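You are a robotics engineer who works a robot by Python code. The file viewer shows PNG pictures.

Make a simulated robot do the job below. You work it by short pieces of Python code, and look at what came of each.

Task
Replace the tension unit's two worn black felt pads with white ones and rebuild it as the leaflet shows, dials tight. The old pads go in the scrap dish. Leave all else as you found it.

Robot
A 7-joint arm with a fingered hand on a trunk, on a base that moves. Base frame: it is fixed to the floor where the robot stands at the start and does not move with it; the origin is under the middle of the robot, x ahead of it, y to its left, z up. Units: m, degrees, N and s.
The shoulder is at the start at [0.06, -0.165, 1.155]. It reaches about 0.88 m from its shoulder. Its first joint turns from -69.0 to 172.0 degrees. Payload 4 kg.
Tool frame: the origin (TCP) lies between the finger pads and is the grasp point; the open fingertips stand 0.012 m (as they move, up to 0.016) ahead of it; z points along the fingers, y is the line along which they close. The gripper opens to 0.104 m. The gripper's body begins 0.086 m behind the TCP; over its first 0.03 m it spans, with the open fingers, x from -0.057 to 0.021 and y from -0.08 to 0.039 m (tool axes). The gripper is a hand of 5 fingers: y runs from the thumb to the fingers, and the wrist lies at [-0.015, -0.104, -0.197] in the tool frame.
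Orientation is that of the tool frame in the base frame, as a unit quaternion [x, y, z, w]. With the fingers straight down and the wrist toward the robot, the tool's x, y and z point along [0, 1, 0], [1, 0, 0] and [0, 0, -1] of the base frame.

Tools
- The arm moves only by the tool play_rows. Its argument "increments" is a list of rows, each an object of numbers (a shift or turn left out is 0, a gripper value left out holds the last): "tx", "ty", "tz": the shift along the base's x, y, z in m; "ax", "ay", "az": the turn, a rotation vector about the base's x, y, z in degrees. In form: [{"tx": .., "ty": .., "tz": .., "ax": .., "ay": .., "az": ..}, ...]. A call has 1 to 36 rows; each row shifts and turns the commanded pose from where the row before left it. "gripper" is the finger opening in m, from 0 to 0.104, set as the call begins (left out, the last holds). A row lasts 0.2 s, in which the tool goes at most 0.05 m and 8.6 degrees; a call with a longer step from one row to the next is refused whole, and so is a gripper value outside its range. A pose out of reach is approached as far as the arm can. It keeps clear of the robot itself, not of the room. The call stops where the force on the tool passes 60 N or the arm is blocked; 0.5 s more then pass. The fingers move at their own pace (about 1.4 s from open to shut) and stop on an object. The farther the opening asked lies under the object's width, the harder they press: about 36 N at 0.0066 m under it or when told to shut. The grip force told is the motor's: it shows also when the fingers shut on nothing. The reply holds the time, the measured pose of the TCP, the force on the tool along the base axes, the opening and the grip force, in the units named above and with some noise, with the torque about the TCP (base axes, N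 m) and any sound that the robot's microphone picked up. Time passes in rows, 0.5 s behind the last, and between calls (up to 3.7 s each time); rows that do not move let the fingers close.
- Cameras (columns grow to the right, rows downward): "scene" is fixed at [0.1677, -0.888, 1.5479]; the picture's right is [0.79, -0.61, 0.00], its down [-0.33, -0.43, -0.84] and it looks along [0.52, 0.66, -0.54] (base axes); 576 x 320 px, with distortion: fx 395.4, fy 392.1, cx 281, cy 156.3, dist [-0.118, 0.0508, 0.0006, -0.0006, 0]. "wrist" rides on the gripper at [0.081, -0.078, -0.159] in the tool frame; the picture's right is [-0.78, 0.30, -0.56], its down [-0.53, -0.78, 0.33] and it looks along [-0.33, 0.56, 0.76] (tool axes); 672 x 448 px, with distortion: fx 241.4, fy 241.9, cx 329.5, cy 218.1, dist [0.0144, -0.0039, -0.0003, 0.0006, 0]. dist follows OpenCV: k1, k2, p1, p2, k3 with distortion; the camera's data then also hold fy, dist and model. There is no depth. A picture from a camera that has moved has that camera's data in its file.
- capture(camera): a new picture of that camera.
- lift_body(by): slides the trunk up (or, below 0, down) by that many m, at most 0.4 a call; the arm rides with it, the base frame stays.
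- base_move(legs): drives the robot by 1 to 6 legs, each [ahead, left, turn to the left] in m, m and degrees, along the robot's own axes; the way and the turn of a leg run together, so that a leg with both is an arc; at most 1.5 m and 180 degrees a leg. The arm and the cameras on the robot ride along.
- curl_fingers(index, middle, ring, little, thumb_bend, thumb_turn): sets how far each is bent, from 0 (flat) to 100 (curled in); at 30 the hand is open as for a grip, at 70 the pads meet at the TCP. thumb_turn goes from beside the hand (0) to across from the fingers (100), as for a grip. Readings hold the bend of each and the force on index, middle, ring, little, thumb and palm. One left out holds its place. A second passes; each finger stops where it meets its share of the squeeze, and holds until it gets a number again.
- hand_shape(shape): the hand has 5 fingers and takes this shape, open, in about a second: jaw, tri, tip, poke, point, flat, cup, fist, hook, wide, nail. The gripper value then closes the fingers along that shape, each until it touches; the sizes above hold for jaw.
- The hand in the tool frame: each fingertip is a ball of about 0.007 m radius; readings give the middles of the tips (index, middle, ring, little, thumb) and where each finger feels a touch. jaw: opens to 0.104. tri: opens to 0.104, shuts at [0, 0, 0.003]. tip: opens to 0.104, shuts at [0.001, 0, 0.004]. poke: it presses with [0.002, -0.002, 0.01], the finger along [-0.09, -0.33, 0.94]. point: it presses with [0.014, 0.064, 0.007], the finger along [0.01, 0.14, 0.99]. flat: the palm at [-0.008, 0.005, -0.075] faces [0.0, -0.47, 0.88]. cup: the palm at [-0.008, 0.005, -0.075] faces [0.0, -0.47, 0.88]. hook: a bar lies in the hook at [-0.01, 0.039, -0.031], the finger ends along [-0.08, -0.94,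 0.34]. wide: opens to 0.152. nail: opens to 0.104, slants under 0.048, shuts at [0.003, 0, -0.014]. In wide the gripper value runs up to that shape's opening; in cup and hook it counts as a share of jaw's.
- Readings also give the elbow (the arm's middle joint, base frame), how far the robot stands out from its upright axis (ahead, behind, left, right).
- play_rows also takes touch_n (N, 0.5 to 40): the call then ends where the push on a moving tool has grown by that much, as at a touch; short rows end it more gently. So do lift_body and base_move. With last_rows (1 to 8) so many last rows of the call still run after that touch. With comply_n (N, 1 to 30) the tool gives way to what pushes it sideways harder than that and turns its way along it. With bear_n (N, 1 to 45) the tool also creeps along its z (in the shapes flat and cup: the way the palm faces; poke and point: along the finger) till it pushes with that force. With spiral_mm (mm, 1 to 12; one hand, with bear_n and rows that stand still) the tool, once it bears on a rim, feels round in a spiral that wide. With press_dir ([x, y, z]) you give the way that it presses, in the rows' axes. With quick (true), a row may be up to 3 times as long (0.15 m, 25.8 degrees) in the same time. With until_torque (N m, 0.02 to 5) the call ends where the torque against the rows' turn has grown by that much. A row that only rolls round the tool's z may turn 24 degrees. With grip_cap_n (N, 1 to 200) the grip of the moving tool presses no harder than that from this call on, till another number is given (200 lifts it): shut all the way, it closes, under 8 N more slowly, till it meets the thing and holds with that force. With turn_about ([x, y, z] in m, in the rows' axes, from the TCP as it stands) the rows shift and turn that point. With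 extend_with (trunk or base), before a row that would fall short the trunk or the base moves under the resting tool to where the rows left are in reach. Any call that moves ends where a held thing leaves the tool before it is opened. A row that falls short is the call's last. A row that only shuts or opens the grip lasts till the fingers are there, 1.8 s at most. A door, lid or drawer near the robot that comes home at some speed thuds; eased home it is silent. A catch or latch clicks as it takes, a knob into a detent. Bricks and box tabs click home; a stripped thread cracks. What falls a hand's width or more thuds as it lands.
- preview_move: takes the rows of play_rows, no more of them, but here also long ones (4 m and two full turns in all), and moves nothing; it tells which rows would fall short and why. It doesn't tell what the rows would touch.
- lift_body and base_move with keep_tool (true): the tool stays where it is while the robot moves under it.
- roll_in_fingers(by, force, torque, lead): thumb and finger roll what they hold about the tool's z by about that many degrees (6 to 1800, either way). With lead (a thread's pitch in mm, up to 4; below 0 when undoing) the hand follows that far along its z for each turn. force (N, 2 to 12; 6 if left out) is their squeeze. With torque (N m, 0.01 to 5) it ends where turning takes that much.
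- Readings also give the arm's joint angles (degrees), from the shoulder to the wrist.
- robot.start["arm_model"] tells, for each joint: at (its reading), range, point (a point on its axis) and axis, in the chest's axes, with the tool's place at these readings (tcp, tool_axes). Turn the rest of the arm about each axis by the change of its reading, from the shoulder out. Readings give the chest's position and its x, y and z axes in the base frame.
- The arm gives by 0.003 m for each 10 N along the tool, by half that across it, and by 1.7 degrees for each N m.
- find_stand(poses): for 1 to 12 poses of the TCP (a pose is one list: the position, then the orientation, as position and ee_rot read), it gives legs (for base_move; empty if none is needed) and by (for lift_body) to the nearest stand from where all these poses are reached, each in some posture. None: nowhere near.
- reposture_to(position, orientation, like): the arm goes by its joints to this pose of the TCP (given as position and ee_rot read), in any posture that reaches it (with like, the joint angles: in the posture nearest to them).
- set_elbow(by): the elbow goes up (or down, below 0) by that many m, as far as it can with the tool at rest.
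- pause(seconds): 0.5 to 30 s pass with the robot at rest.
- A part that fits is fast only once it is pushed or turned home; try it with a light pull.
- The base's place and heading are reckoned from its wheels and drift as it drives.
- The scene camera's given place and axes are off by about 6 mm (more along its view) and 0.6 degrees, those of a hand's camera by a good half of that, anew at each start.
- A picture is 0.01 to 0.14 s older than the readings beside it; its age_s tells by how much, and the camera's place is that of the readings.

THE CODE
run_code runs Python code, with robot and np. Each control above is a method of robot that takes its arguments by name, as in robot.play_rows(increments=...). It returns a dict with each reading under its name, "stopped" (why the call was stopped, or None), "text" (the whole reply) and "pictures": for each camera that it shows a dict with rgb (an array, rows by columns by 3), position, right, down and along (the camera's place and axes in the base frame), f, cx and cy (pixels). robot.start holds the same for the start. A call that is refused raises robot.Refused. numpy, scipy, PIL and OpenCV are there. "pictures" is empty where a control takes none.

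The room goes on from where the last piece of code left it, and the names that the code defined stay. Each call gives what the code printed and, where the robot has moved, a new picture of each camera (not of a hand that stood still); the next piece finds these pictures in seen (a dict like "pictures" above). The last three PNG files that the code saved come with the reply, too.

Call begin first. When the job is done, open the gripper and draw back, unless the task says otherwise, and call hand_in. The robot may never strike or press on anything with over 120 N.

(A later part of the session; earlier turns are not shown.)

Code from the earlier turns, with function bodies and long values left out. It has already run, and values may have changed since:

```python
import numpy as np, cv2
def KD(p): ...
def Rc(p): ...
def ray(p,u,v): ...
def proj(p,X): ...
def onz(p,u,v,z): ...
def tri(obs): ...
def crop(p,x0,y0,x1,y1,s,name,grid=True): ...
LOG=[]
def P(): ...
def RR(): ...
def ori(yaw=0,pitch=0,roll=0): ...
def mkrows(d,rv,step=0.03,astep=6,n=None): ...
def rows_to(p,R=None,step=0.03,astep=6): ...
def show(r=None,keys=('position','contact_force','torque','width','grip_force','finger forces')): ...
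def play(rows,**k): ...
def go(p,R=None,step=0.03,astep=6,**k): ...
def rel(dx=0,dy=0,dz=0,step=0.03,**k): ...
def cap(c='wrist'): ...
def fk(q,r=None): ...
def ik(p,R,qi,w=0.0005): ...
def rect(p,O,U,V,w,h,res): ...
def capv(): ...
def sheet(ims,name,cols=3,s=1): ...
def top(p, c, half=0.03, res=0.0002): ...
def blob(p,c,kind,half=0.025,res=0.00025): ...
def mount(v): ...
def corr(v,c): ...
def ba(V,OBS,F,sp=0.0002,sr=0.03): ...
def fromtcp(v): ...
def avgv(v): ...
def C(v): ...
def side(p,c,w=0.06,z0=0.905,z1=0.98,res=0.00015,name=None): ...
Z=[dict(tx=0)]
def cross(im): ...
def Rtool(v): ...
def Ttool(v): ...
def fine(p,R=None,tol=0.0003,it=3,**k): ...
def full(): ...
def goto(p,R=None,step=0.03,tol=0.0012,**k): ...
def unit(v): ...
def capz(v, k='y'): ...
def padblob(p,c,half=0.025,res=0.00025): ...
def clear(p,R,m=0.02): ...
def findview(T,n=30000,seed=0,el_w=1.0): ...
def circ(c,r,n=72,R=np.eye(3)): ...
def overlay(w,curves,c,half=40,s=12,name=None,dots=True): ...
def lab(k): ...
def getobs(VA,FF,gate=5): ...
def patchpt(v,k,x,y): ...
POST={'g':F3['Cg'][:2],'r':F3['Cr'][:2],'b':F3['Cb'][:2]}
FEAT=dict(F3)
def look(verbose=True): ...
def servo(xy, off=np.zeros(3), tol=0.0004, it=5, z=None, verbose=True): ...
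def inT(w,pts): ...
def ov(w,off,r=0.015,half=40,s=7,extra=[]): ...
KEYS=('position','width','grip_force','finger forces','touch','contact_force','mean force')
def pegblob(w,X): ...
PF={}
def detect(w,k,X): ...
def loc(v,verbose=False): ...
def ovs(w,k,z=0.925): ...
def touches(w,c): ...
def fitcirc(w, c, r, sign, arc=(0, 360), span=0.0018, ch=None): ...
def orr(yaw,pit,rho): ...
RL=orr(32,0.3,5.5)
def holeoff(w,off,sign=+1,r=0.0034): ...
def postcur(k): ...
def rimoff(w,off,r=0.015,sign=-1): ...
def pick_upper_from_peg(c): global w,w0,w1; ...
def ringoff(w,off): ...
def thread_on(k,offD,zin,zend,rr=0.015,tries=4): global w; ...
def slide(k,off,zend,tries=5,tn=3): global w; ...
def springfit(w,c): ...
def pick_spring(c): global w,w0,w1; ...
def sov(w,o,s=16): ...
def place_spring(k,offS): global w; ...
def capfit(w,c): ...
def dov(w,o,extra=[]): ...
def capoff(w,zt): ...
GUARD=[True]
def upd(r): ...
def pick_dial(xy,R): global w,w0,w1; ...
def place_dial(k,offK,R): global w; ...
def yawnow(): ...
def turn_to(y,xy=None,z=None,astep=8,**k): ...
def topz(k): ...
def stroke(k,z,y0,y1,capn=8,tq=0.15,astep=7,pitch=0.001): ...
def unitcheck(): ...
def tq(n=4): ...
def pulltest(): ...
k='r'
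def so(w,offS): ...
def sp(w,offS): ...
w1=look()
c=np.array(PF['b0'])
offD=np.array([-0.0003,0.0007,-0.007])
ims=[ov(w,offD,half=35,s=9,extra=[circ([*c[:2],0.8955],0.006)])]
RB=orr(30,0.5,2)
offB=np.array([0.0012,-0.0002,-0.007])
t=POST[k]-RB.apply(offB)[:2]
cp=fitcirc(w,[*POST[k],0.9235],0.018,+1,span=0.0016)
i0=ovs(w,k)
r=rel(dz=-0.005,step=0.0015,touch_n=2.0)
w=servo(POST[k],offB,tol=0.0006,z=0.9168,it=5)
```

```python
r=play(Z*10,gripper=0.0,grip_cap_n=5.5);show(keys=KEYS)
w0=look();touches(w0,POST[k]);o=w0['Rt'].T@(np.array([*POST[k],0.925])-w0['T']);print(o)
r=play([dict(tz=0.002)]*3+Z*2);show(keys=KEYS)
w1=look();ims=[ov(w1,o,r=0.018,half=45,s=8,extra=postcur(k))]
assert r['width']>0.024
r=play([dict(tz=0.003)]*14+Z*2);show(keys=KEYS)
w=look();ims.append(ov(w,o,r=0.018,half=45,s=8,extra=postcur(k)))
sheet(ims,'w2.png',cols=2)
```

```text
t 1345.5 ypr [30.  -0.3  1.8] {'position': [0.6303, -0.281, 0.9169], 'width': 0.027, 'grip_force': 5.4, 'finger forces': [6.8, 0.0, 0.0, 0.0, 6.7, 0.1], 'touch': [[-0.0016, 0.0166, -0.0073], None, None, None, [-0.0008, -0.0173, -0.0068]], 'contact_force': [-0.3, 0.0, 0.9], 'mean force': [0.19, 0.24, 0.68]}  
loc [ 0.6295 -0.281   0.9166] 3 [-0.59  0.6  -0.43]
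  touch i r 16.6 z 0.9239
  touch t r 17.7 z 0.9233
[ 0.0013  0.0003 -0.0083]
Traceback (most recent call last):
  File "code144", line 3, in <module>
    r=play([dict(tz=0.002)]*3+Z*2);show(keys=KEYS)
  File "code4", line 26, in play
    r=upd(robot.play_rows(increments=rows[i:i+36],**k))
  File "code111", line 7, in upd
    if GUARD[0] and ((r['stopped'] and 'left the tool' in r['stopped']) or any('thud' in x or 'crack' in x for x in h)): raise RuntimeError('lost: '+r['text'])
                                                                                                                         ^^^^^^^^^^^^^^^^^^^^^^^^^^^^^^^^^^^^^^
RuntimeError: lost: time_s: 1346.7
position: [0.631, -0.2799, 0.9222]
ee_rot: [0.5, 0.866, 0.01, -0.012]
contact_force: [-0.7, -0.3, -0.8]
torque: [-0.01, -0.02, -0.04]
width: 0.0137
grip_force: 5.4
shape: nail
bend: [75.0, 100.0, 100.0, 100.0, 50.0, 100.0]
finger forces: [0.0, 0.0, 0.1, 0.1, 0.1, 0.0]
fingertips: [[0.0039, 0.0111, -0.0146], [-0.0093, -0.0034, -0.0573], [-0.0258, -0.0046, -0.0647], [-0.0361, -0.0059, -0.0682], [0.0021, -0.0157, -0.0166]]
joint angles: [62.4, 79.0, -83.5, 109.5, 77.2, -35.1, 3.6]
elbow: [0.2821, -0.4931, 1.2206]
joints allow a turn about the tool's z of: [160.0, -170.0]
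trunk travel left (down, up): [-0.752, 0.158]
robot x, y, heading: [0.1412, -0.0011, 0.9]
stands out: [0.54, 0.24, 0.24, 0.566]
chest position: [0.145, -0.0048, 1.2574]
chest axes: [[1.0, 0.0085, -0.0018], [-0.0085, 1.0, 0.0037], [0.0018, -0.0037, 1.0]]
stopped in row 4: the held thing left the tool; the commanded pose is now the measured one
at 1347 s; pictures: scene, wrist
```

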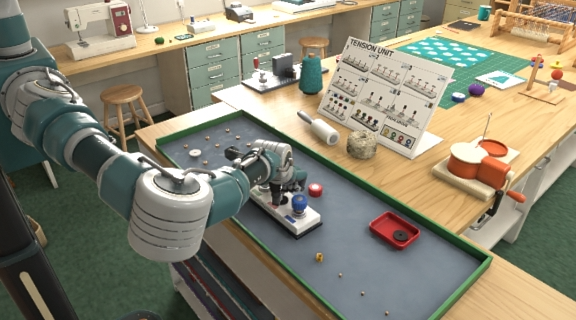

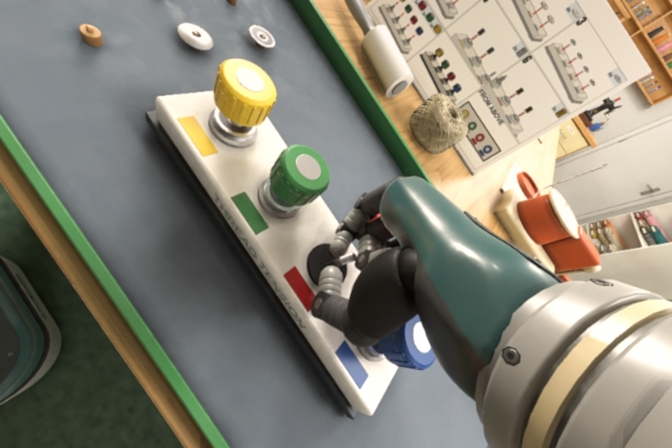

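```python
play(Z*6,gripper=0.04)
RB=orr(30,0.5,3.5);offB=np.array([0.0006,0.0002,-0.007])
go([*(POST[k]-RB.apply(offB)[:2]),0.924],RB,step=0.003,astep=1)
w=servo(POST[k],offB,tol=0.0006,z=0.919,it=5);show(keys=KEYS)
cp=fitcirc(w,[*POST[k],0.9235],0.018,+1,span=0.0016);print(cp)
r=play(Z*12,bear_n=2);show(keys=KEYS+('fingertips',))
w=look();touches(w,POST[k]);print((inT(w,offB)[0][:2]-POST[k])*1000)
sheet([ovs(w,k)],'w2.png',cols=1)
```

```text
err mm [ 0.02 -0.31 -5.4 ] 4
  err mm [ 0.65 -0.24  0.26] 3
  err mm [ 0.96 -0.41  0.01] 3
  err mm [-0.28 -0.6   0.21] 3
  err mm [ 0.16 -0.56  0.84] 3
  err mm [-0.33  0.11  0.69] 3
t 1352.5 ypr [30.1 -0.5  3.5] {'position': [0.6301, -0.2807, 0.9186], 'width': 0.0396, 'grip_force': 0.0, 'finger forces': [0.0, 0.1, 0.0, 0.0, 0.0, 0.0], 'touch': None, 'contact_force': [-0.6, -0.2, 0.0], 'mean force': None}  
(array([ 0.6295, -0.2795,  0.9235]), np.float64(0.018501915131084103), 64)
t 1355.4 ypr [30.1 -0.4  3.4] {'position': [0.6312, -0.2798, 0.9149], 'width': 0.041, 'grip_force': 0.1, 'finger forces': [0.0, 0.1, 0.0, 0.0, 3.0, 0.0], 'touch': [None, None, None, None, [-0.0017, -0.0277, -0.0067]], 'contact_force': [1.0, 1.4, 3.0], 'mean force': [0.2, 0.02, 1.07], 'fingertips': [[0.0005, 0.0272, -0.014], [-0.0097, -0.0046, -0.0464], [-0.0253, -0.0065, -0.0565], [-0.0364, -0.0076, -0.0615], [0.0015, -0.0287, -0.0146]]}  
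loc [ 0.6302 -0.2798  0.9137] 3 [-1.07  0.62 -0.15]
  touch t r 26.9 z 0.9201
[1.0736 0.396 ]
at 1355 s; pictures: scene, wrist, w2.png
```

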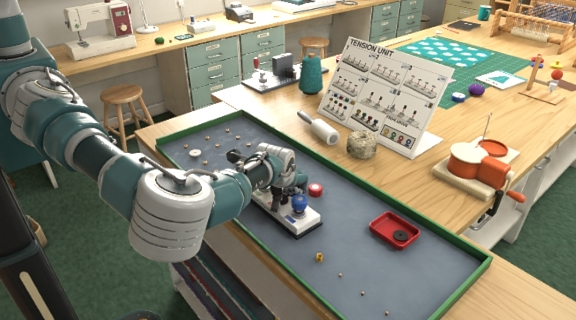

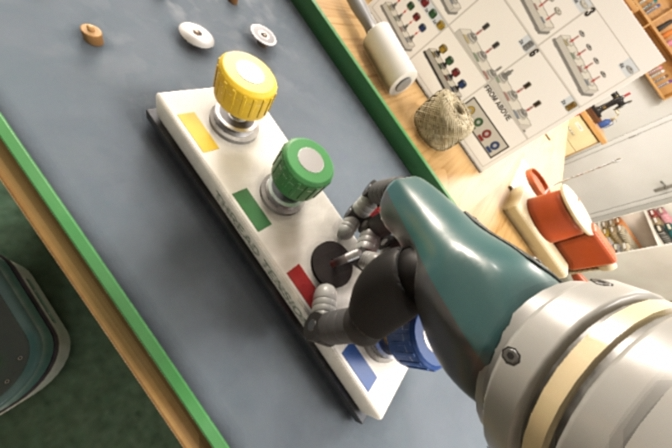

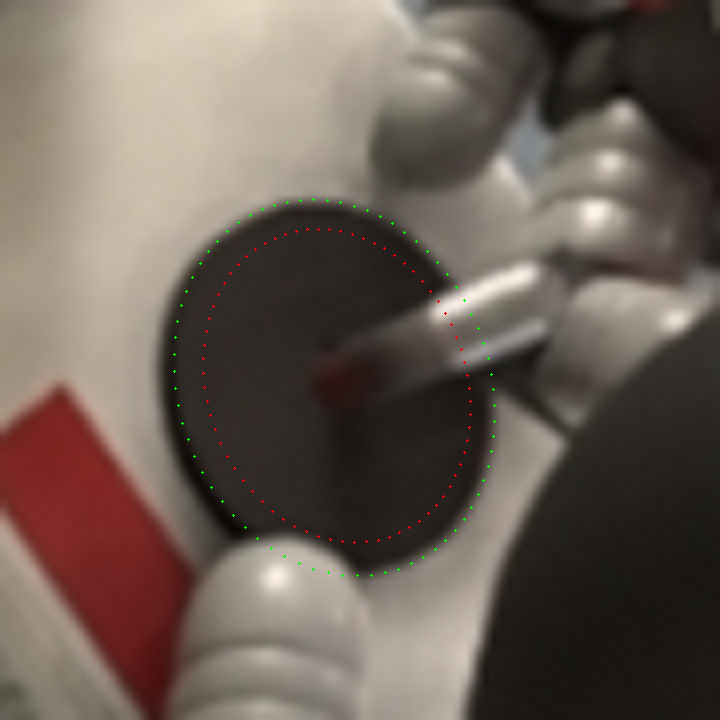

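```python
r=play(Z*12,gripper=0.0,grip_cap_n=5,bear_n=2);show(keys=KEYS+('fingertips',))
w0=look();touches(w0,POST[k]);o=w0['Rt'].T@(np.array([*POST[k],0.925])-w0['T']);print(o)
r=play([dict(tz=0.002)]*4+Z*3);show(keys=KEYS+('fingertips',))
w1=look();ims=[ovs(w0,k),ov(w1,o,r=0.018,half=45,s=8,extra=postcur(k))]
sheet(ims,'w2.png',cols=2)
```

```text
t 1358.2 ypr [30.1 -0.5  3.5] {'position': [0.6305, -0.2798, 0.9147], 'width': 0.0308, 'grip_force': 3.0, 'finger forces': [3.4, 0.0, 0.0, 0.1, 3.0, 0.0], 'touch': [[-0.0004, 0.0155, -0.0084], None, None, None, [0.003, -0.0192, -0.0088]], 'contact_force': [0.0, 0.8, 1.4], 'mean force': [-0.16, -0.43, 2.33], 'fingertips': [[0.0026, 0.0214, -0.0142], [-0.0093, -0.0043, -0.0539], [-0.0251, -0.0054, -0.0618], [-0.0363, -0.0066, -0.0666], [0.0013, -0.0249, -0.0145]]}  
loc [ 0.6297 -0.2799  0.9145] 3 [-0.38  0.57 -0.12]
  touch i r 15.9 z 0.923
  touch t r 19.0 z 0.9232
[ 0.0008 -0.0004 -0.0105]
t 1359.7 ypr [30.1 -0.5  3.5] {'position': [0.6306, -0.2813, 0.9205], 'width': 0.03, 'grip_force': 2.7, 'finger forces': [2.8, 0.0, 0.1, 0.0, 0.9, 0.1], 'touch': [[-0.0004, 0.0164, -0.0085], None, None, None, [0.0058, -0.0188, -0.0077]], 'contact_force': [2.4, 0.5, -1.9], 'mean force': [1.69, 0.84, -0.25], 'fingertips': [[0.0026, 0.0214, -0.0142], [-0.0085, -0.0039, -0.0529], [-0.0254, -0.0061, -0.0613], [-0.0366, -0.0072, -0.066], [0.0029, -0.0245, -0.0148]]}  
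loc [ 0.6299 -0.2812  0.9213] 4 [-0.43  0.49 -0.78]
at 1360 s; pictures: scene, wrist, w2.png
```

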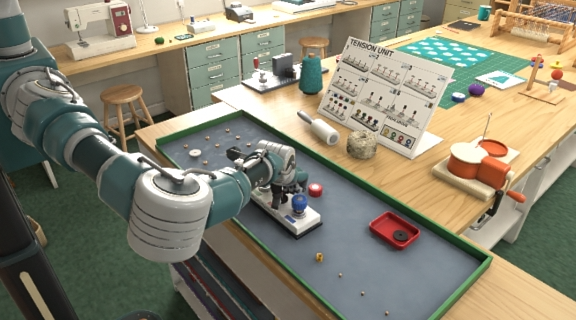

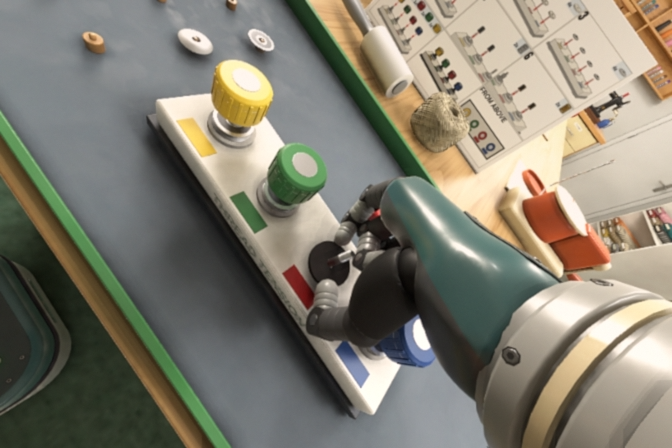

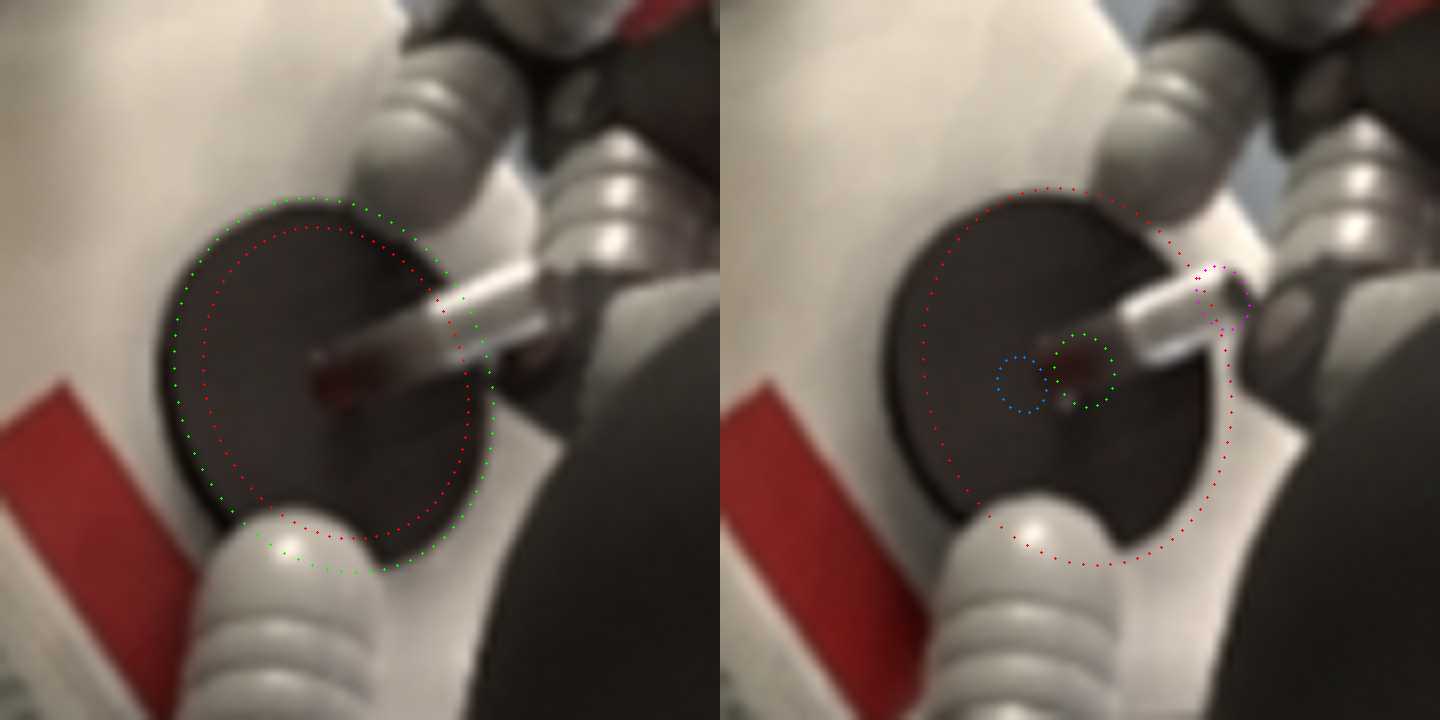

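```python
GUARD[0]=False
r=play(mkrows([0.001,0.0006,-0.0055],[0,0,0],0.0015)+Z*2);show(keys=KEYS)
play(Z*5,gripper=0.037);GUARD[0]=True
offB=np.array([0.0016,-0.0008,-0.007])
w=servo(POST[k],offB,tol=0.0005,z=0.9155,it=8);show(keys=KEYS)
r=play(Z*12,gripper=0.0,grip_cap_n=6);show(keys=KEYS+('fingertips',))
w0=look();touches(w0,POST[k]);o=w0['Rt'].T@(np.array([*POST[k],0.925])-w0['T']);print(o)
sheet([ovs(w0,k)],'w2.png',cols=1)
```

```text
t 1361.4 ypr [30.1 -0.5  3.5] {'position': [0.6313, -0.2812, 0.9164], 'width': 0.0294, 'grip_force': 4.1, 'finger forces': [5.2, 0.1, 0.0, 0.0, 5.8, 0.0], 'touch': [[-0.0021, 0.0156, -0.0076], None, None, None, [0.005, -0.019, -0.0082]], 'contact_force': [-0.3, -2.5, 2.3], 'mean force': [0.52, -1.77, 1.45]}  
  err mm [ 0.67  0.49 -0.65] 3
  err mm [ 0.09 -0.4  -0.58] 3
  err mm [ 0.36 -0.49 -0.  ] 3
  err mm [-0.24 -0.57 -0.25] 3
  err mm [-0.17 -0.71  0.82] 3
  err mm [-0.08  0.03  0.48] 3
t 1365.6 ypr [30.1 -0.5  3.5] {'position': [0.6311, -0.2808, 0.9162], 'width': 0.0362, 'grip_force': 0.1, 'finger forces': [0.0, 0.0, 0.0, 0.0, 0.1, 0.0], 'touch': None, 'contact_force': [-0.2, -1.2, 0.3], 'mean force': None}  
t 1368.6 ypr [30.1 -0.5  3.5] {'position': [0.6309, -0.2818, 0.9157], 'width': 0.0271, 'grip_force': 6.0, 'finger forces': [6.7, 0.0, 0.0, 0.1, 7.0, 0.1], 'touch': [[-0.0006, 0.0161, -0.0076], None, None, None, [0.0004, -0.0178, -0.0073]], 'contact_force': [0.2, -1.7, 1.1], 'mean force': [0.64, -1.08, 0.85], 'fingertips': [[0.0031, 0.021, -0.0134], [-0.0088, -0.0017, -0.0587], [-0.0252, -0.0043, -0.0646], [-0.0371, -0.0053, -0.0693], [0.0019, -0.023, -0.0146]]}  
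loc [ 0.6304 -0.2809  0.9157] 3 [-0.72  0.26 -0.08]
  touch i r 16.8 z 0.9234
  touch t r 17.3 z 0.9228
[ 0.0019 -0.0005 -0.0092]
at 1369 s; pictures: scene, wrist, w2.png
```

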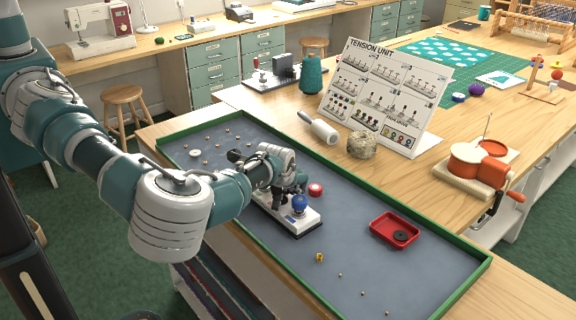

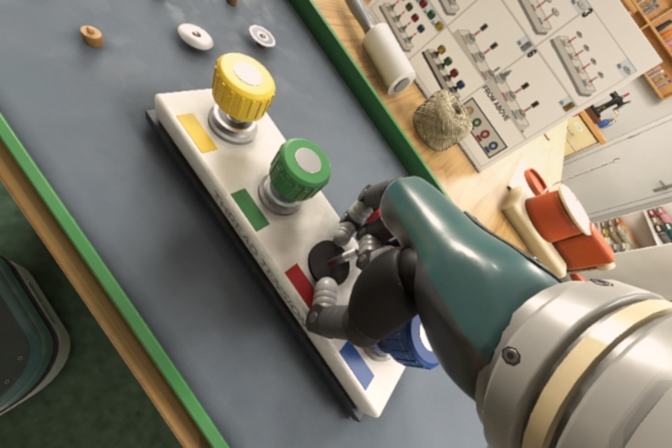

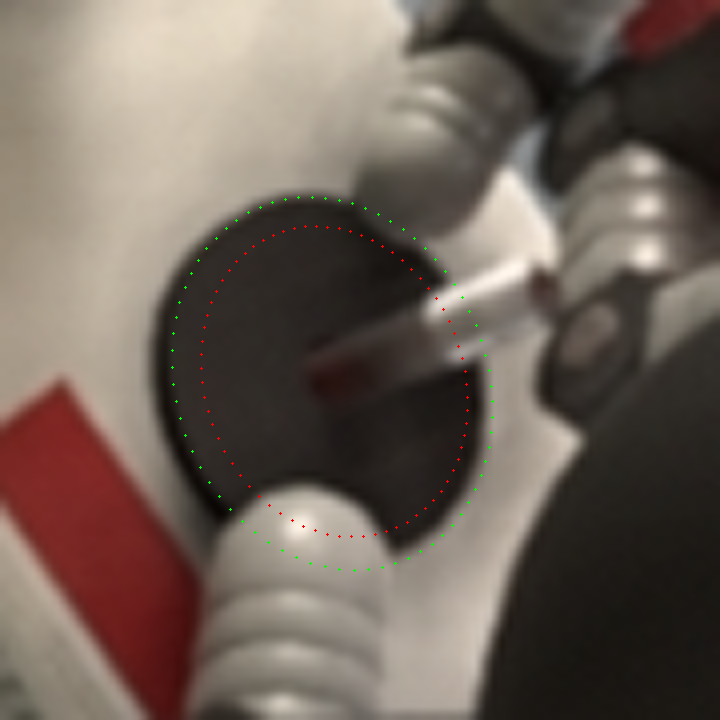

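```python
GUARD[0]=False
r=play([dict(tz=0.002)]*4+Z*5);show(keys=KEYS+('fingertips',))
GUARD[0]=True
w1=look();ims=[ov(w1,o,r=0.018,half=45,s=8,extra=postcur(k))]
sheet(ims,'w2.png',cols=1)
```

```text
t 1370.5 ypr [30.1 -0.5  3.5] {'position': [0.6315, -0.2817, 0.9243], 'width': 0.0268, 'grip_force': 6.2, 'finger forces': [5.5, 0.0, 0.1, 0.0, 7.6, 0.1], 'touch': [[-0.0016, 0.0164, -0.0078], None, None, None, [0.0012, -0.0183, -0.0072]], 'contact_force': [-1.5, -2.3, -1.5], 'mean force': [-1.25, -1.79, -0.44], 'fingertips': [[0.0031, 0.021, -0.0134], [-0.0088, -0.0017, -0.0587], [-0.0252, -0.0043, -0.0646], [-0.0371, -0.0053, -0.0693], [0.0019, -0.023, -0.0146]]}  
loc [ 0.6308 -0.2812  0.9235] 4 [-0.71  0.38  0.22]
at 1371 s; pictures: scene, wrist, w2.png
```

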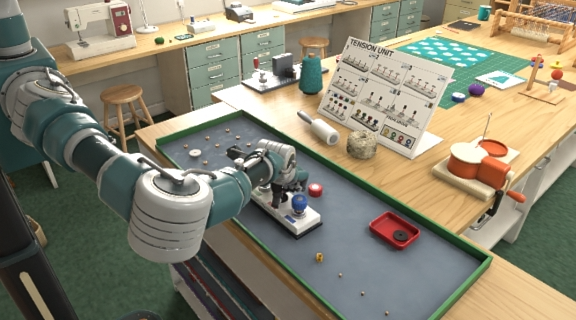

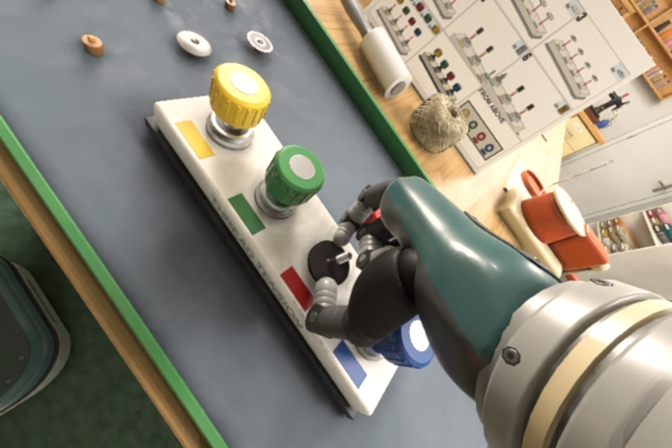

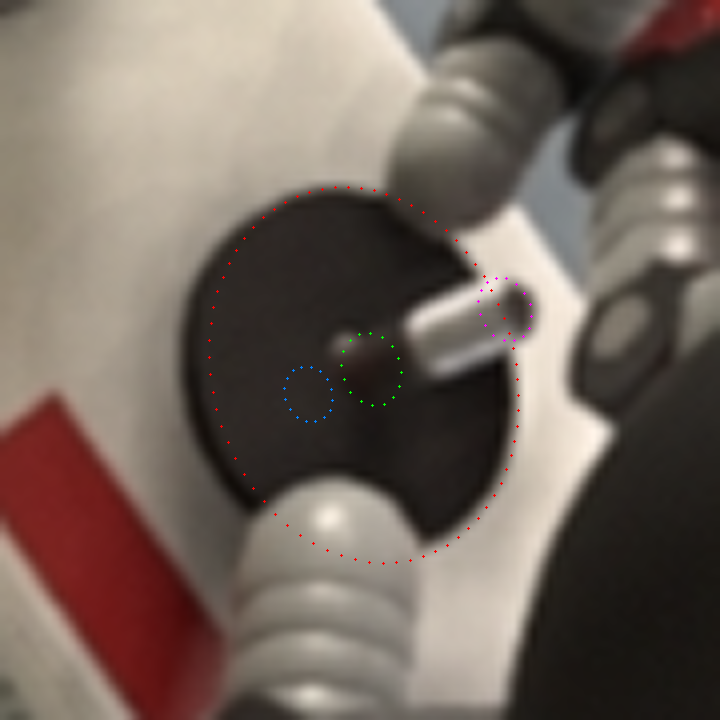

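```python
r=play([dict(tx=-0.0005,ty=-0.0007)]+Z*3);show(keys=KEYS)
r=play([dict(tz=0.0025)]*14+Z*4);show(keys=KEYS)
w=look();ims=[ov(w,o,r=0.018,half=45,s=8,extra=postcur(k))]
sheet(ims,'w2.png',cols=1)
```

```text
t 1371.4 ypr [30.1 -0.5  3.5] {'position': [0.6301, -0.2816, 0.9234], 'width': 0.0268, 'grip_force': 6.0, 'finger forces': [6.4, 0.0, 0.0, 0.0, 6.4, 0.0], 'touch': [[-0.0007, 0.0159, -0.0067], None, None, None, [0.0007, -0.0168, -0.0075]], 'contact_force': [-0.2, 0.3, 0.8], 'mean force': [0.38, 0.22, 0.03]}  
t 1375.3 ypr [30.1 -0.6  3.4] {'position': [0.6311, -0.2816, 0.9596], 'width': 0.0265, 'grip_force': 5.7, 'finger forces': [6.3, 0.0, 0.0, 0.0, 6.0, 0.1], 'touch': [[-0.0011, 0.0154, -0.0072], None, None, None, [-0.0007, -0.0173, -0.0067]], 'contact_force': [-0.7, -0.8, -0.7], 'mean force': [0.17, 0.17, -0.06]}  
loc [ 0.6307 -0.2826  0.9598] 7 [-0.02  0.13 -0.58]
at 1375 s; pictures: scene, wrist, w2.png
```

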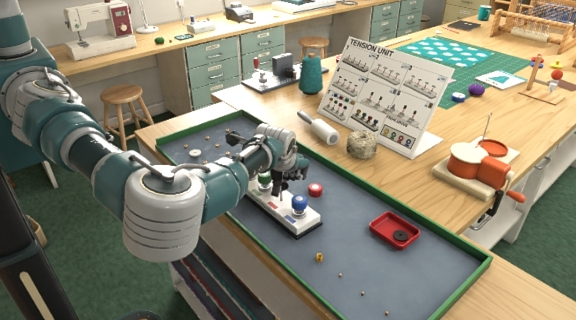

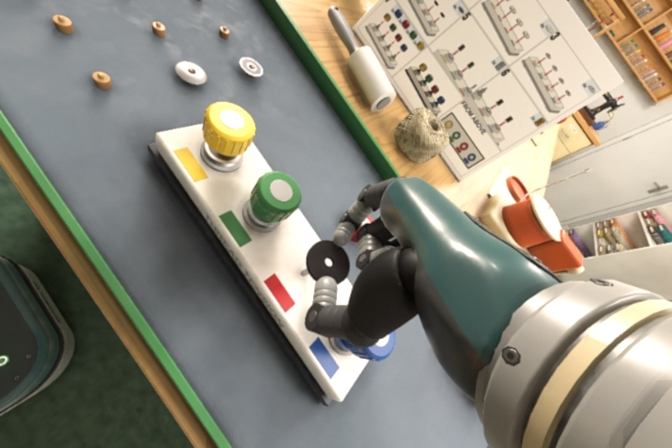

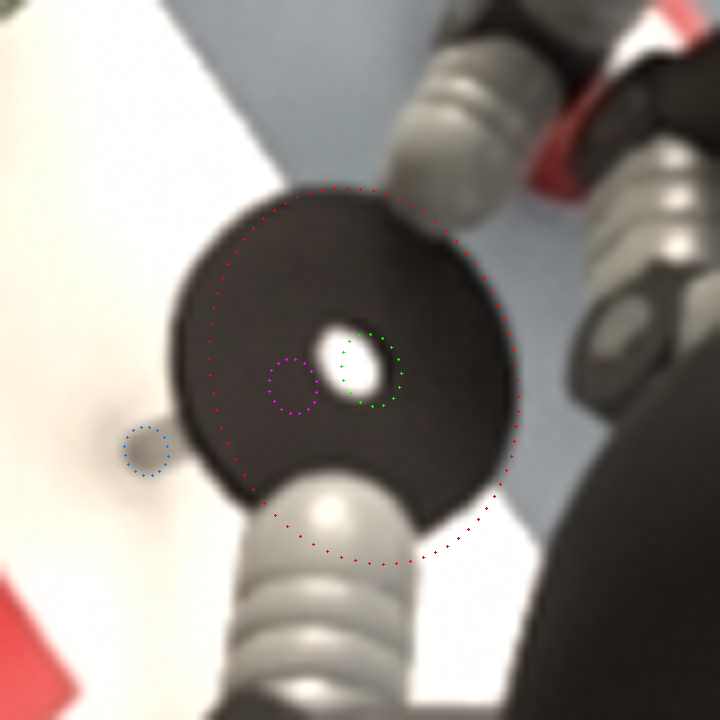

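```python
r=rel(dz=0.022,step=0.005);show(keys=KEYS)
RD=orr(5,0.5,2)
go([0.70,-0.30,0.985],RB,step=0.01);go([0.75,-0.40,0.96],orr(15,0.5,2),step=0.012,astep=3);show(keys=KEYS)
goto([0.790,-0.495,0.925],RD,step=0.012);show(keys=KEYS)
w=look();ims=[ov(w,o,r=0.018,half=70,s=6,extra=[circ([0.791,-0.493,0.891],0.018)])]
sheet(ims,'w2.png',cols=1)
```

```text
t 1376.6 ypr [30.1 -0.4  3.4] {'position': [0.6321, -0.2832, 0.9801], 'width': 0.0265, 'grip_force': 5.7, 'finger forces': [6.2, 0.0, 0.0, 0.0, 6.0, 0.1], 'touch': [[-0.0019, 0.0159, -0.0068], None, None, None, [-0.0011, -0.0171, -0.007]], 'contact_force': [0.2, 0.8, -0.3], 'mean force': None}  
t 1381.1 ypr [14.8 -0.7  2.3] {'position': [0.748, -0.402, 0.9598], 'width': 0.027, 'grip_force': 6.3, 'finger forces': [5.8, 0.0, 0.0, 0.0, 5.8, 0.0], 'touch': [[-0.002, 0.015, -0.0081], None, None, None, [-0.0006, -0.0182, -0.0065]], 'contact_force': [-0.8, 0.2, 0.3], 'mean force': None}  
t 1385.3 ypr [ 4.9 -0.4  2.1] {'position': [0.791, -0.495, 0.9248], 'width': 0.0264, 'grip_force': 5.7, 'finger forces': [6.1, 0.0, 0.0, 0.0, 6.1, 0.0], 'touch': [[-0.0023, 0.017, -0.0071], None, None, None, [-0.0011, -0.0173, -0.0069]], 'contact_force': [-0.8, 0.8, -0.1], 'mean force': None}  
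loc [ 0.7902 -0.4947  0.9249] 0 [0. 0. 0.]
at 1385 s; pictures: scene, wrist, w2.png
```

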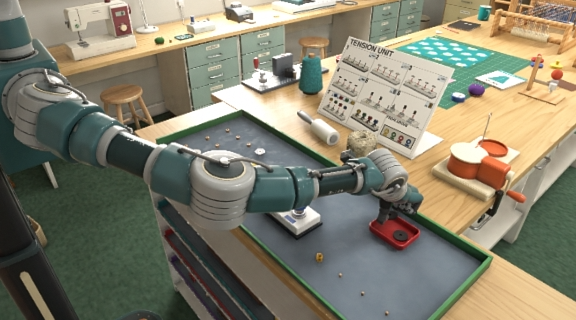

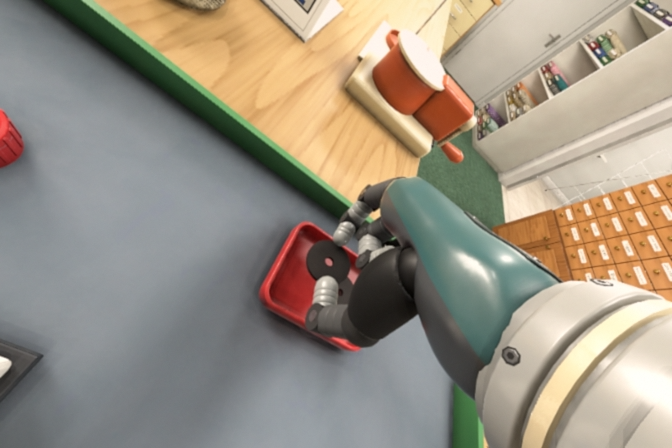

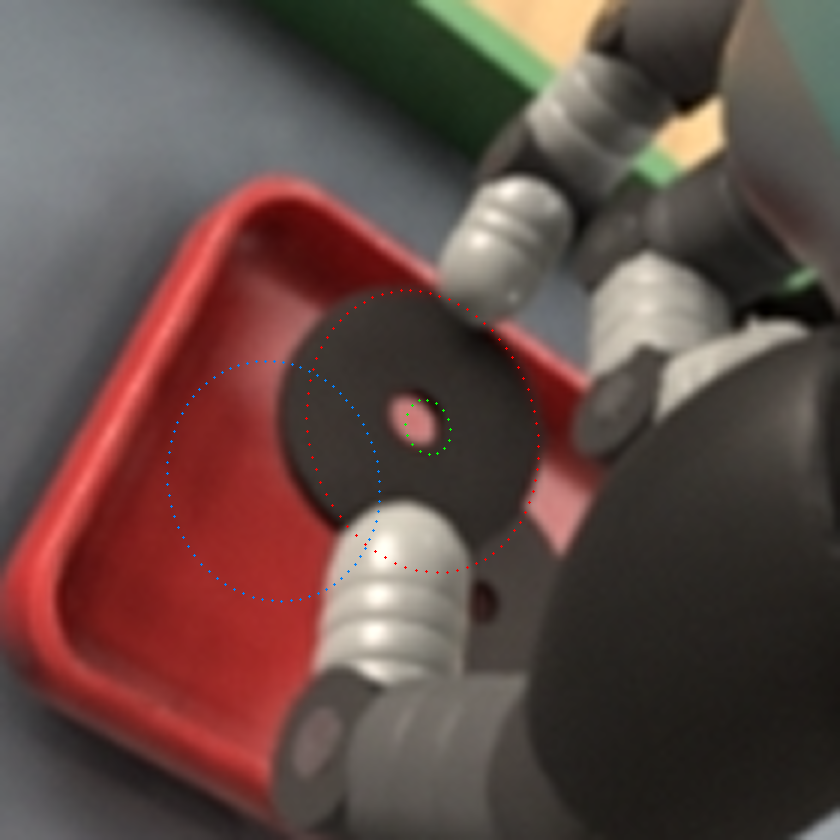

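```python
r=rel(dz=-0.024,step=0.002,touch_n=1.6);show(keys=KEYS)
GUARD[0]=False
r=play(Z*6,gripper=0.036);show(keys=KEYS);GUARD[0]=True
rel(dz=0.05,step=0.01)
w=look();sheet([overlay(w,[circ([0.791,-0.493,0.891],0.018)],[0.786,-0.512,0.895],80,6)],'w2.png',cols=1)
```

```text
t 1388.1 ypr [ 4.9 -0.4  2.1] {'position': [0.7891, -0.494, 0.9006], 'width': 0.0262, 'grip_force': 6.3, 'finger forces': [6.1, 0.0, 0.0, 0.1, 6.1, 0.0], 'touch': [[-0.0018, 0.0169, -0.0071], None, None, None, [-0.0013, -0.0168, -0.0071]], 'contact_force': [0.5, 0.1, 1.1], 'mean force': None}  
t 1390.1 ypr [ 4.9 -0.4  2.1] {'position': [0.789, -0.4944, 0.9007], 'width': 0.0364, 'grip_force': 0.0, 'finger forces': [0.1, 0.0, 0.0, 0.1, 0.0, 0.1], 'touch': None, 'contact_force': [-0.1, -0.6, 0.1], 'mean force': [-0.02, -0.14, -0.24]}  
loc [ 0.7897 -0.495   0.9511] 0 [0. 0. 0.]
at 1392 s; pictures: scene, wrist, w2.png
```

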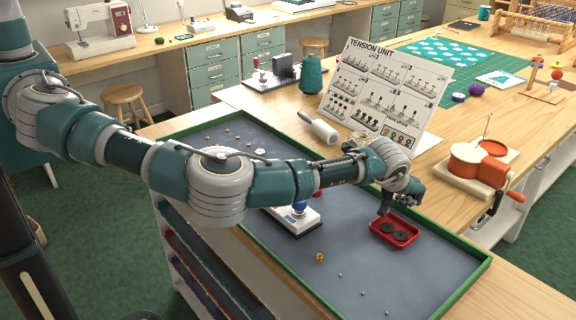

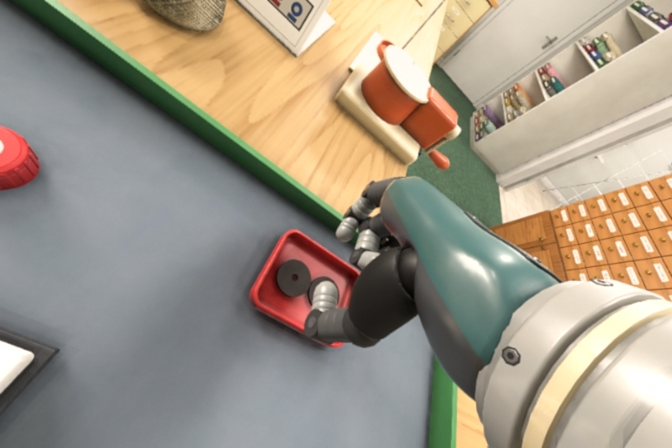

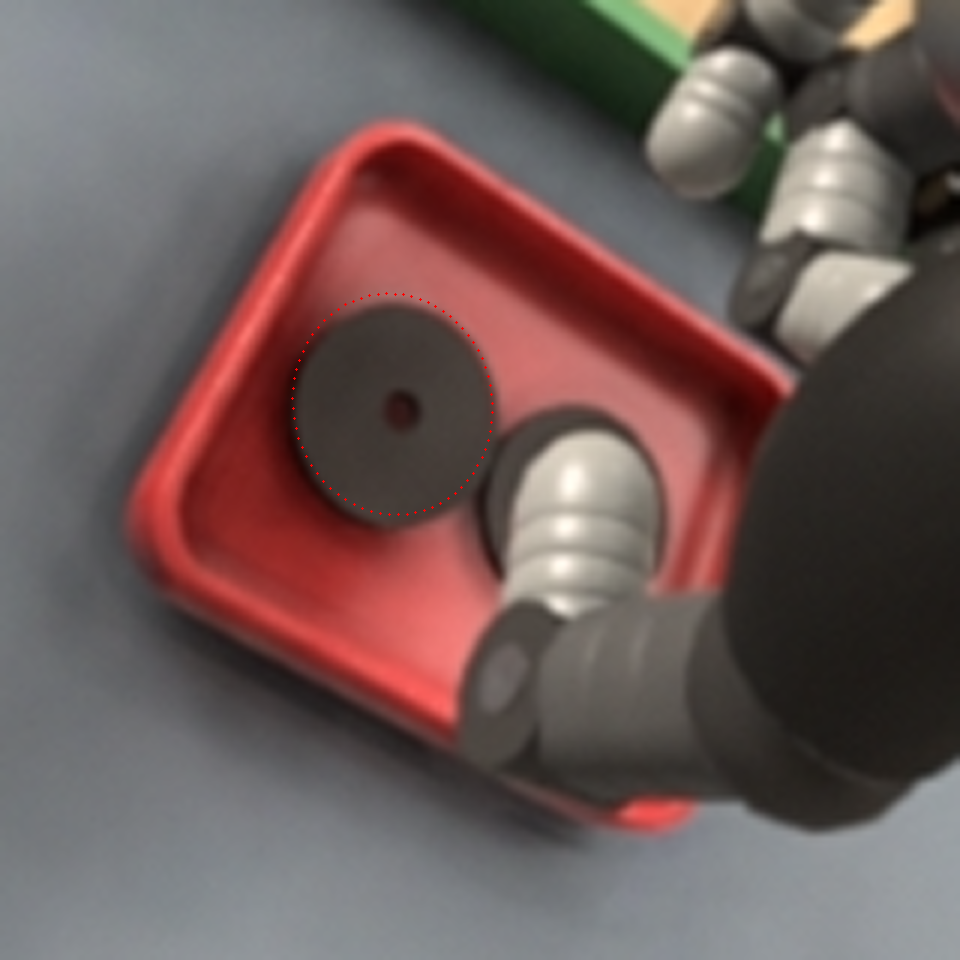

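```python
RW=orr(35,0.5,2);offW=np.array([0.0003,-0.0002,-0.007])
cW=np.array(FEAT['W2']);FEAT_W2=FEAT.pop('W2')
rel(dz=0.06,step=0.02);play(Z*2,gripper=0.042)
go([0.70,-0.25,1.015],orr(20,0.5,2),step=0.03)
t=cW[:2]-RW.apply(offW)[:2]
go([*t,1.0],RW,step=0.03);goto([*t,0.918],RW,step=0.015)
w=look();cd=fitcirc(w,cW,0.018,-1);print(cd,cW)
i0=overlay(w,[circ(cd[0],0.018)],cd[0],45,8)
r=rel(dz=-0.018,step=0.004,touch_n=2);show(keys=KEYS)
w=servo(cd[0][:2],offW,tol=0.0005,z=0.8907,it=8);show(keys=KEYS)
sheet([i0,overlay(w,[circ(cd[0],0.018)],cd[0],45,8)],'w2.png',cols=2)
```

```text
loc [0.5772 0.0902 0.9179] 1 [0.17 0.06 0.  ]
(array([0.5758, 0.0904, 0.8998]), np.float64(0.018239064452389653), 64) [0.5767 0.0903 0.8998]
t 1404.5 ypr [35.  -0.8  2.2] {'position': [0.5759, 0.0905, 0.9004], 'width': 0.0429, 'grip_force': 0.0, 'finger forces': [0.1, 0.1, 0.1, 0.0, 0.0, 0.1], 'touch': None, 'contact_force': [-0.6, 1.7, 1.0], 'mean force': None}  
  err mm [-0.57  0.39 -9.86] 2
  err mm [ 0.51 -0.19 -0.75] 2
  err mm [-2.05 -0.02  0.98] 2
  err mm [ 0.91 -0.2  -0.26] 2
  err mm [ 0.63 -0.07 -0.1 ] 2
  err mm [ 0.43  0.17 -0.  ] 2
t 1407.5 ypr [35.1 -0.8  2.2] {'position': [0.5756, 0.0903, 0.8917], 'width': 0.0429, 'grip_force': 0.1, 'finger forces': [0.0, 0.1, 0.0, 0.0, 0.0, 0.1], 'touch': None, 'contact_force': [-0.5, -0.5, -0.4], 'mean force': None}
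at 1407 s; pictures: scene, wrist, w2.png
```

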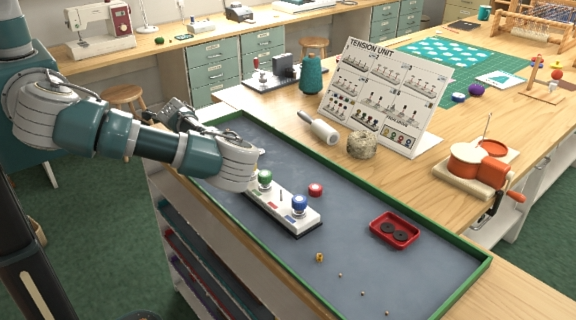

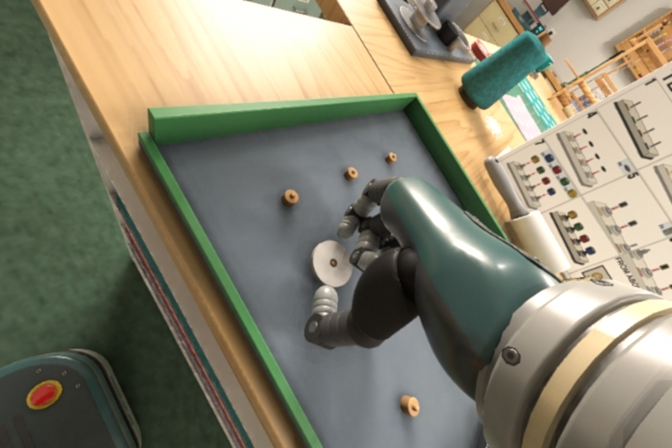

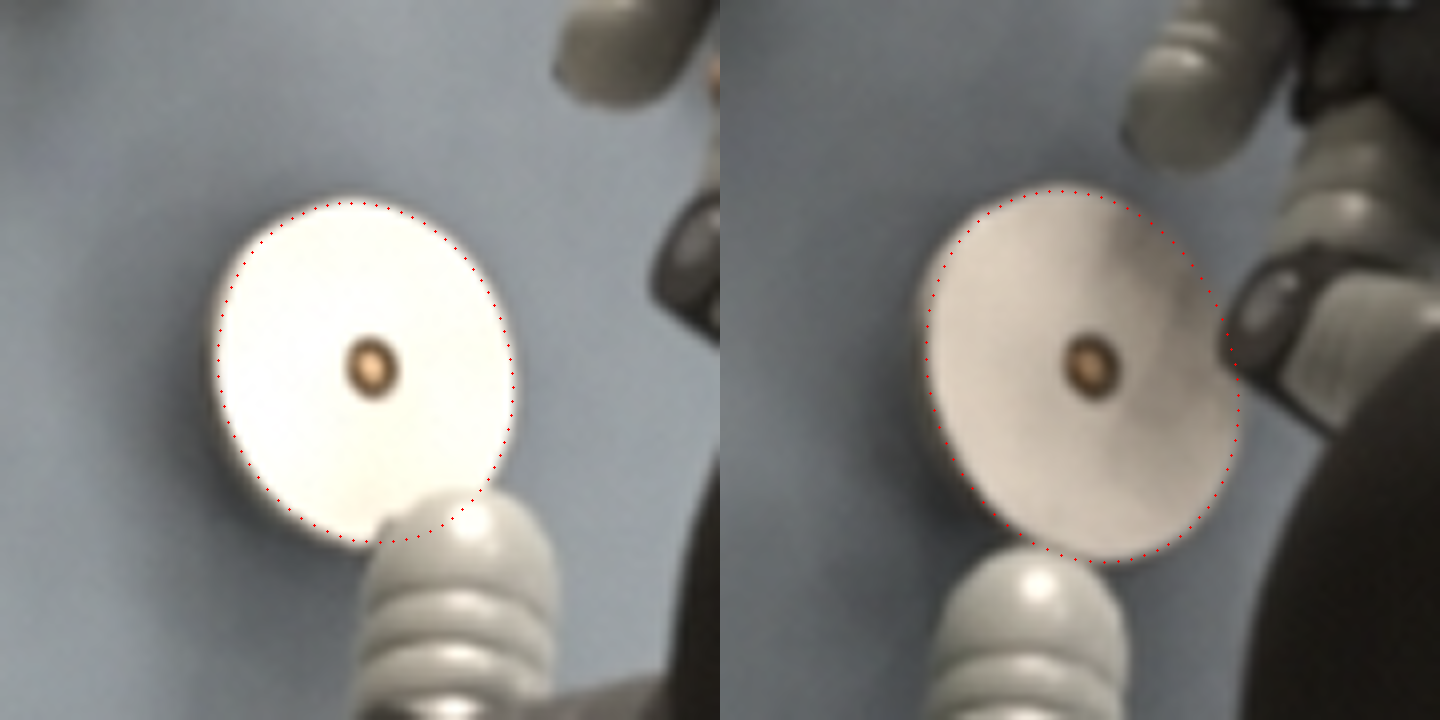

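```python
for i in range(396,409):
    l=LOG[i];print(i,l['time_s'],l['position'],l['width'],l['grip_force'],l.get('touch'),l['finger forces'])
r=play(Z*11,gripper=0.0,grip_cap_n=5);show(keys=KEYS+('fingertips',))
w0=look();touches(w0,cd[0]);o=w0['Rt'].T@(np.array([*cd[0][:2],0.899])-w0['T']);print(o)
GUARD[0]=False
r=play([dict(tz=0.0015)]*2+Z*5);show(keys=KEYS)
GUARD[0]=True
w1=look();sheet([ov(w0,o,r=0.018,half=45,s=8),ov(w1,o,r=0.018,half=45,s=8)],'w2.png',cols=2)
```

```text
396 632.1 [0.5834, -0.0336, 0.8922] 0.0427 0.1 None [0.0, 0.1, 0.0, 0.0, 0.0, 0.0]
397 632.9 [0.5795, -0.0341, 0.8922] 0.0427 0.0 None [0.0, 0.1, 0.0, 0.0, 0.0, 0.0]
398 633.4 [0.5802, -0.0334, 0.8929] 0.0427 0.0 None [0.0, 0.1, 0.0, 0.0, 0.0, 0.0]
399 634.7 [0.5806, -0.0344, 0.8905] 0.0427 0.0 None [0.1, 0.1, 0.0, 0.0, 0.0, 0.0]
400 635.2 [0.5807, -0.0344, 0.8895] 0.0427 0.0 None [0.0, 0.0, 0.1, 0.0, 0.0, 0.0]
401 635.7 [0.5805, -0.0337, 0.891] 0.0427 0.1 None [0.0, 0.0, 0.0, 0.0, 0.1, 0.0]
402 638.7 [0.5805, -0.0337, 0.8913] 0.0267 5.0 [[-0.0025, 0.0161, -0.0078], None, None, None, [-0.0007, -0.0169, -0.0067]] [6.3, 0.0, 0.0, 0.0, 6.6, 0.1]
403 640.0 [0.5799, -0.0348, 0.9025] 0.0267 4.8 [[-0.0027, 0.0166, -0.0069], None, None, None, [-0.0009, -0.0162, -0.0061]] [6.3, 0.1, 0.1, 0.1, 6.3, 0.0]
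404 641.4 [0.5826, -0.0332, 0.9724] 0.026 5.1 [[-0.0025, 0.0166, -0.0069], None, None, None, [-0.0027, -0.0162, -0.0069]] [5.7, 0.1, 0.0, 0.0, 5.7, 0.0]
405 643.6 [0.6253, -0.1477, 0.9753] 0.026 5.6 [[-0.002, 0.0159, -0.0069], None, None, None, [-0.0023, -0.0171, -0.007]] [5.7, 0.0, 0.0, 0.0, 5.7, 0.0]
406 643.9 [0.6251, -0.1475, 0.9753] 0.026 4.5 [[-0.0016, 0.0165, -0.0061], None, None, None, [-0.0016, -0.0174, -0.007]] [5.6, 0.0, 0.1, 0.0, 5.7, 0.0]
407 645.0 [0.6234, -0.1493, 0.9979] 0.026 4.9 [[-0.0015, 0.0155, -0.0073], None, None, None, [-0.0027, -0.0173, -0.0071]] [5.7, 0.1, 0.0, 0.0, 5.7, 0.1]
408 646.4 [0.6242, -0.1498, 0.9591] 0.026 5.0 [[-0.0021, 0.0154, -0.007], None, None, None, [-0.0021, -0.0163, -0.0077]] [5.7, 0.1, 0.1, 0.1, 5.7, 0.0]
t 1410.6 ypr [35.  -0.8  2.2] {'position': [0.5761, 0.0911, 0.8924], 'width': 0.0274, 'grip_force': 4.9, 'finger forces': [6.1, 0.1, 0.0, 0.1, 6.5, 0.0], 'touch': [[0.0016, 0.0154, -0.0067], None, None, None, [-0.0018, -0.018, -0.0073]], 'contact_force': [-0.3, -1.0, 0.9], 'mean force': [-0.05, -0.26, 0.9], 'fingertips': [[0.0018, 0.0209, -0.013], [-0.0089, -0.003, -0.0567], [-0.0246, -0.0058, -0.0645], [-0.0373, -0.0058, -0.0697], [0.0022, -0.0228, -0.0145]]}  
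loc [0.5757 0.0903 0.891 ] 2 [0.19 0.56 0.03]
  touch i r 15.3 z 0.898
  touch t r 18.3 z 0.898
[ 0.0003  0.0002 -0.008 ]
t 1412.1 ypr [35.  -0.8  2.2] {'position': [0.5763, 0.0914, 0.8943], 'width': 0.0274, 'grip_force': 5.1, 'finger forces': [6.1, 0.1, 0.0, 0.0, 6.1, 0.0], 'touch': [[0.0011, 0.0166, -0.0076], None, None, None, [-0.0015, -0.0176, -0.0069]], 'contact_force': [-0.1, -0.2, 0.2], 'mean force': [-0.15, 0.23, 0.04]}  
loc [0.5766 0.091  0.8941] 2 [-0.26 -0.19 -0.02]
at 1412 s; pictures: scene, wrist, w2.png
```

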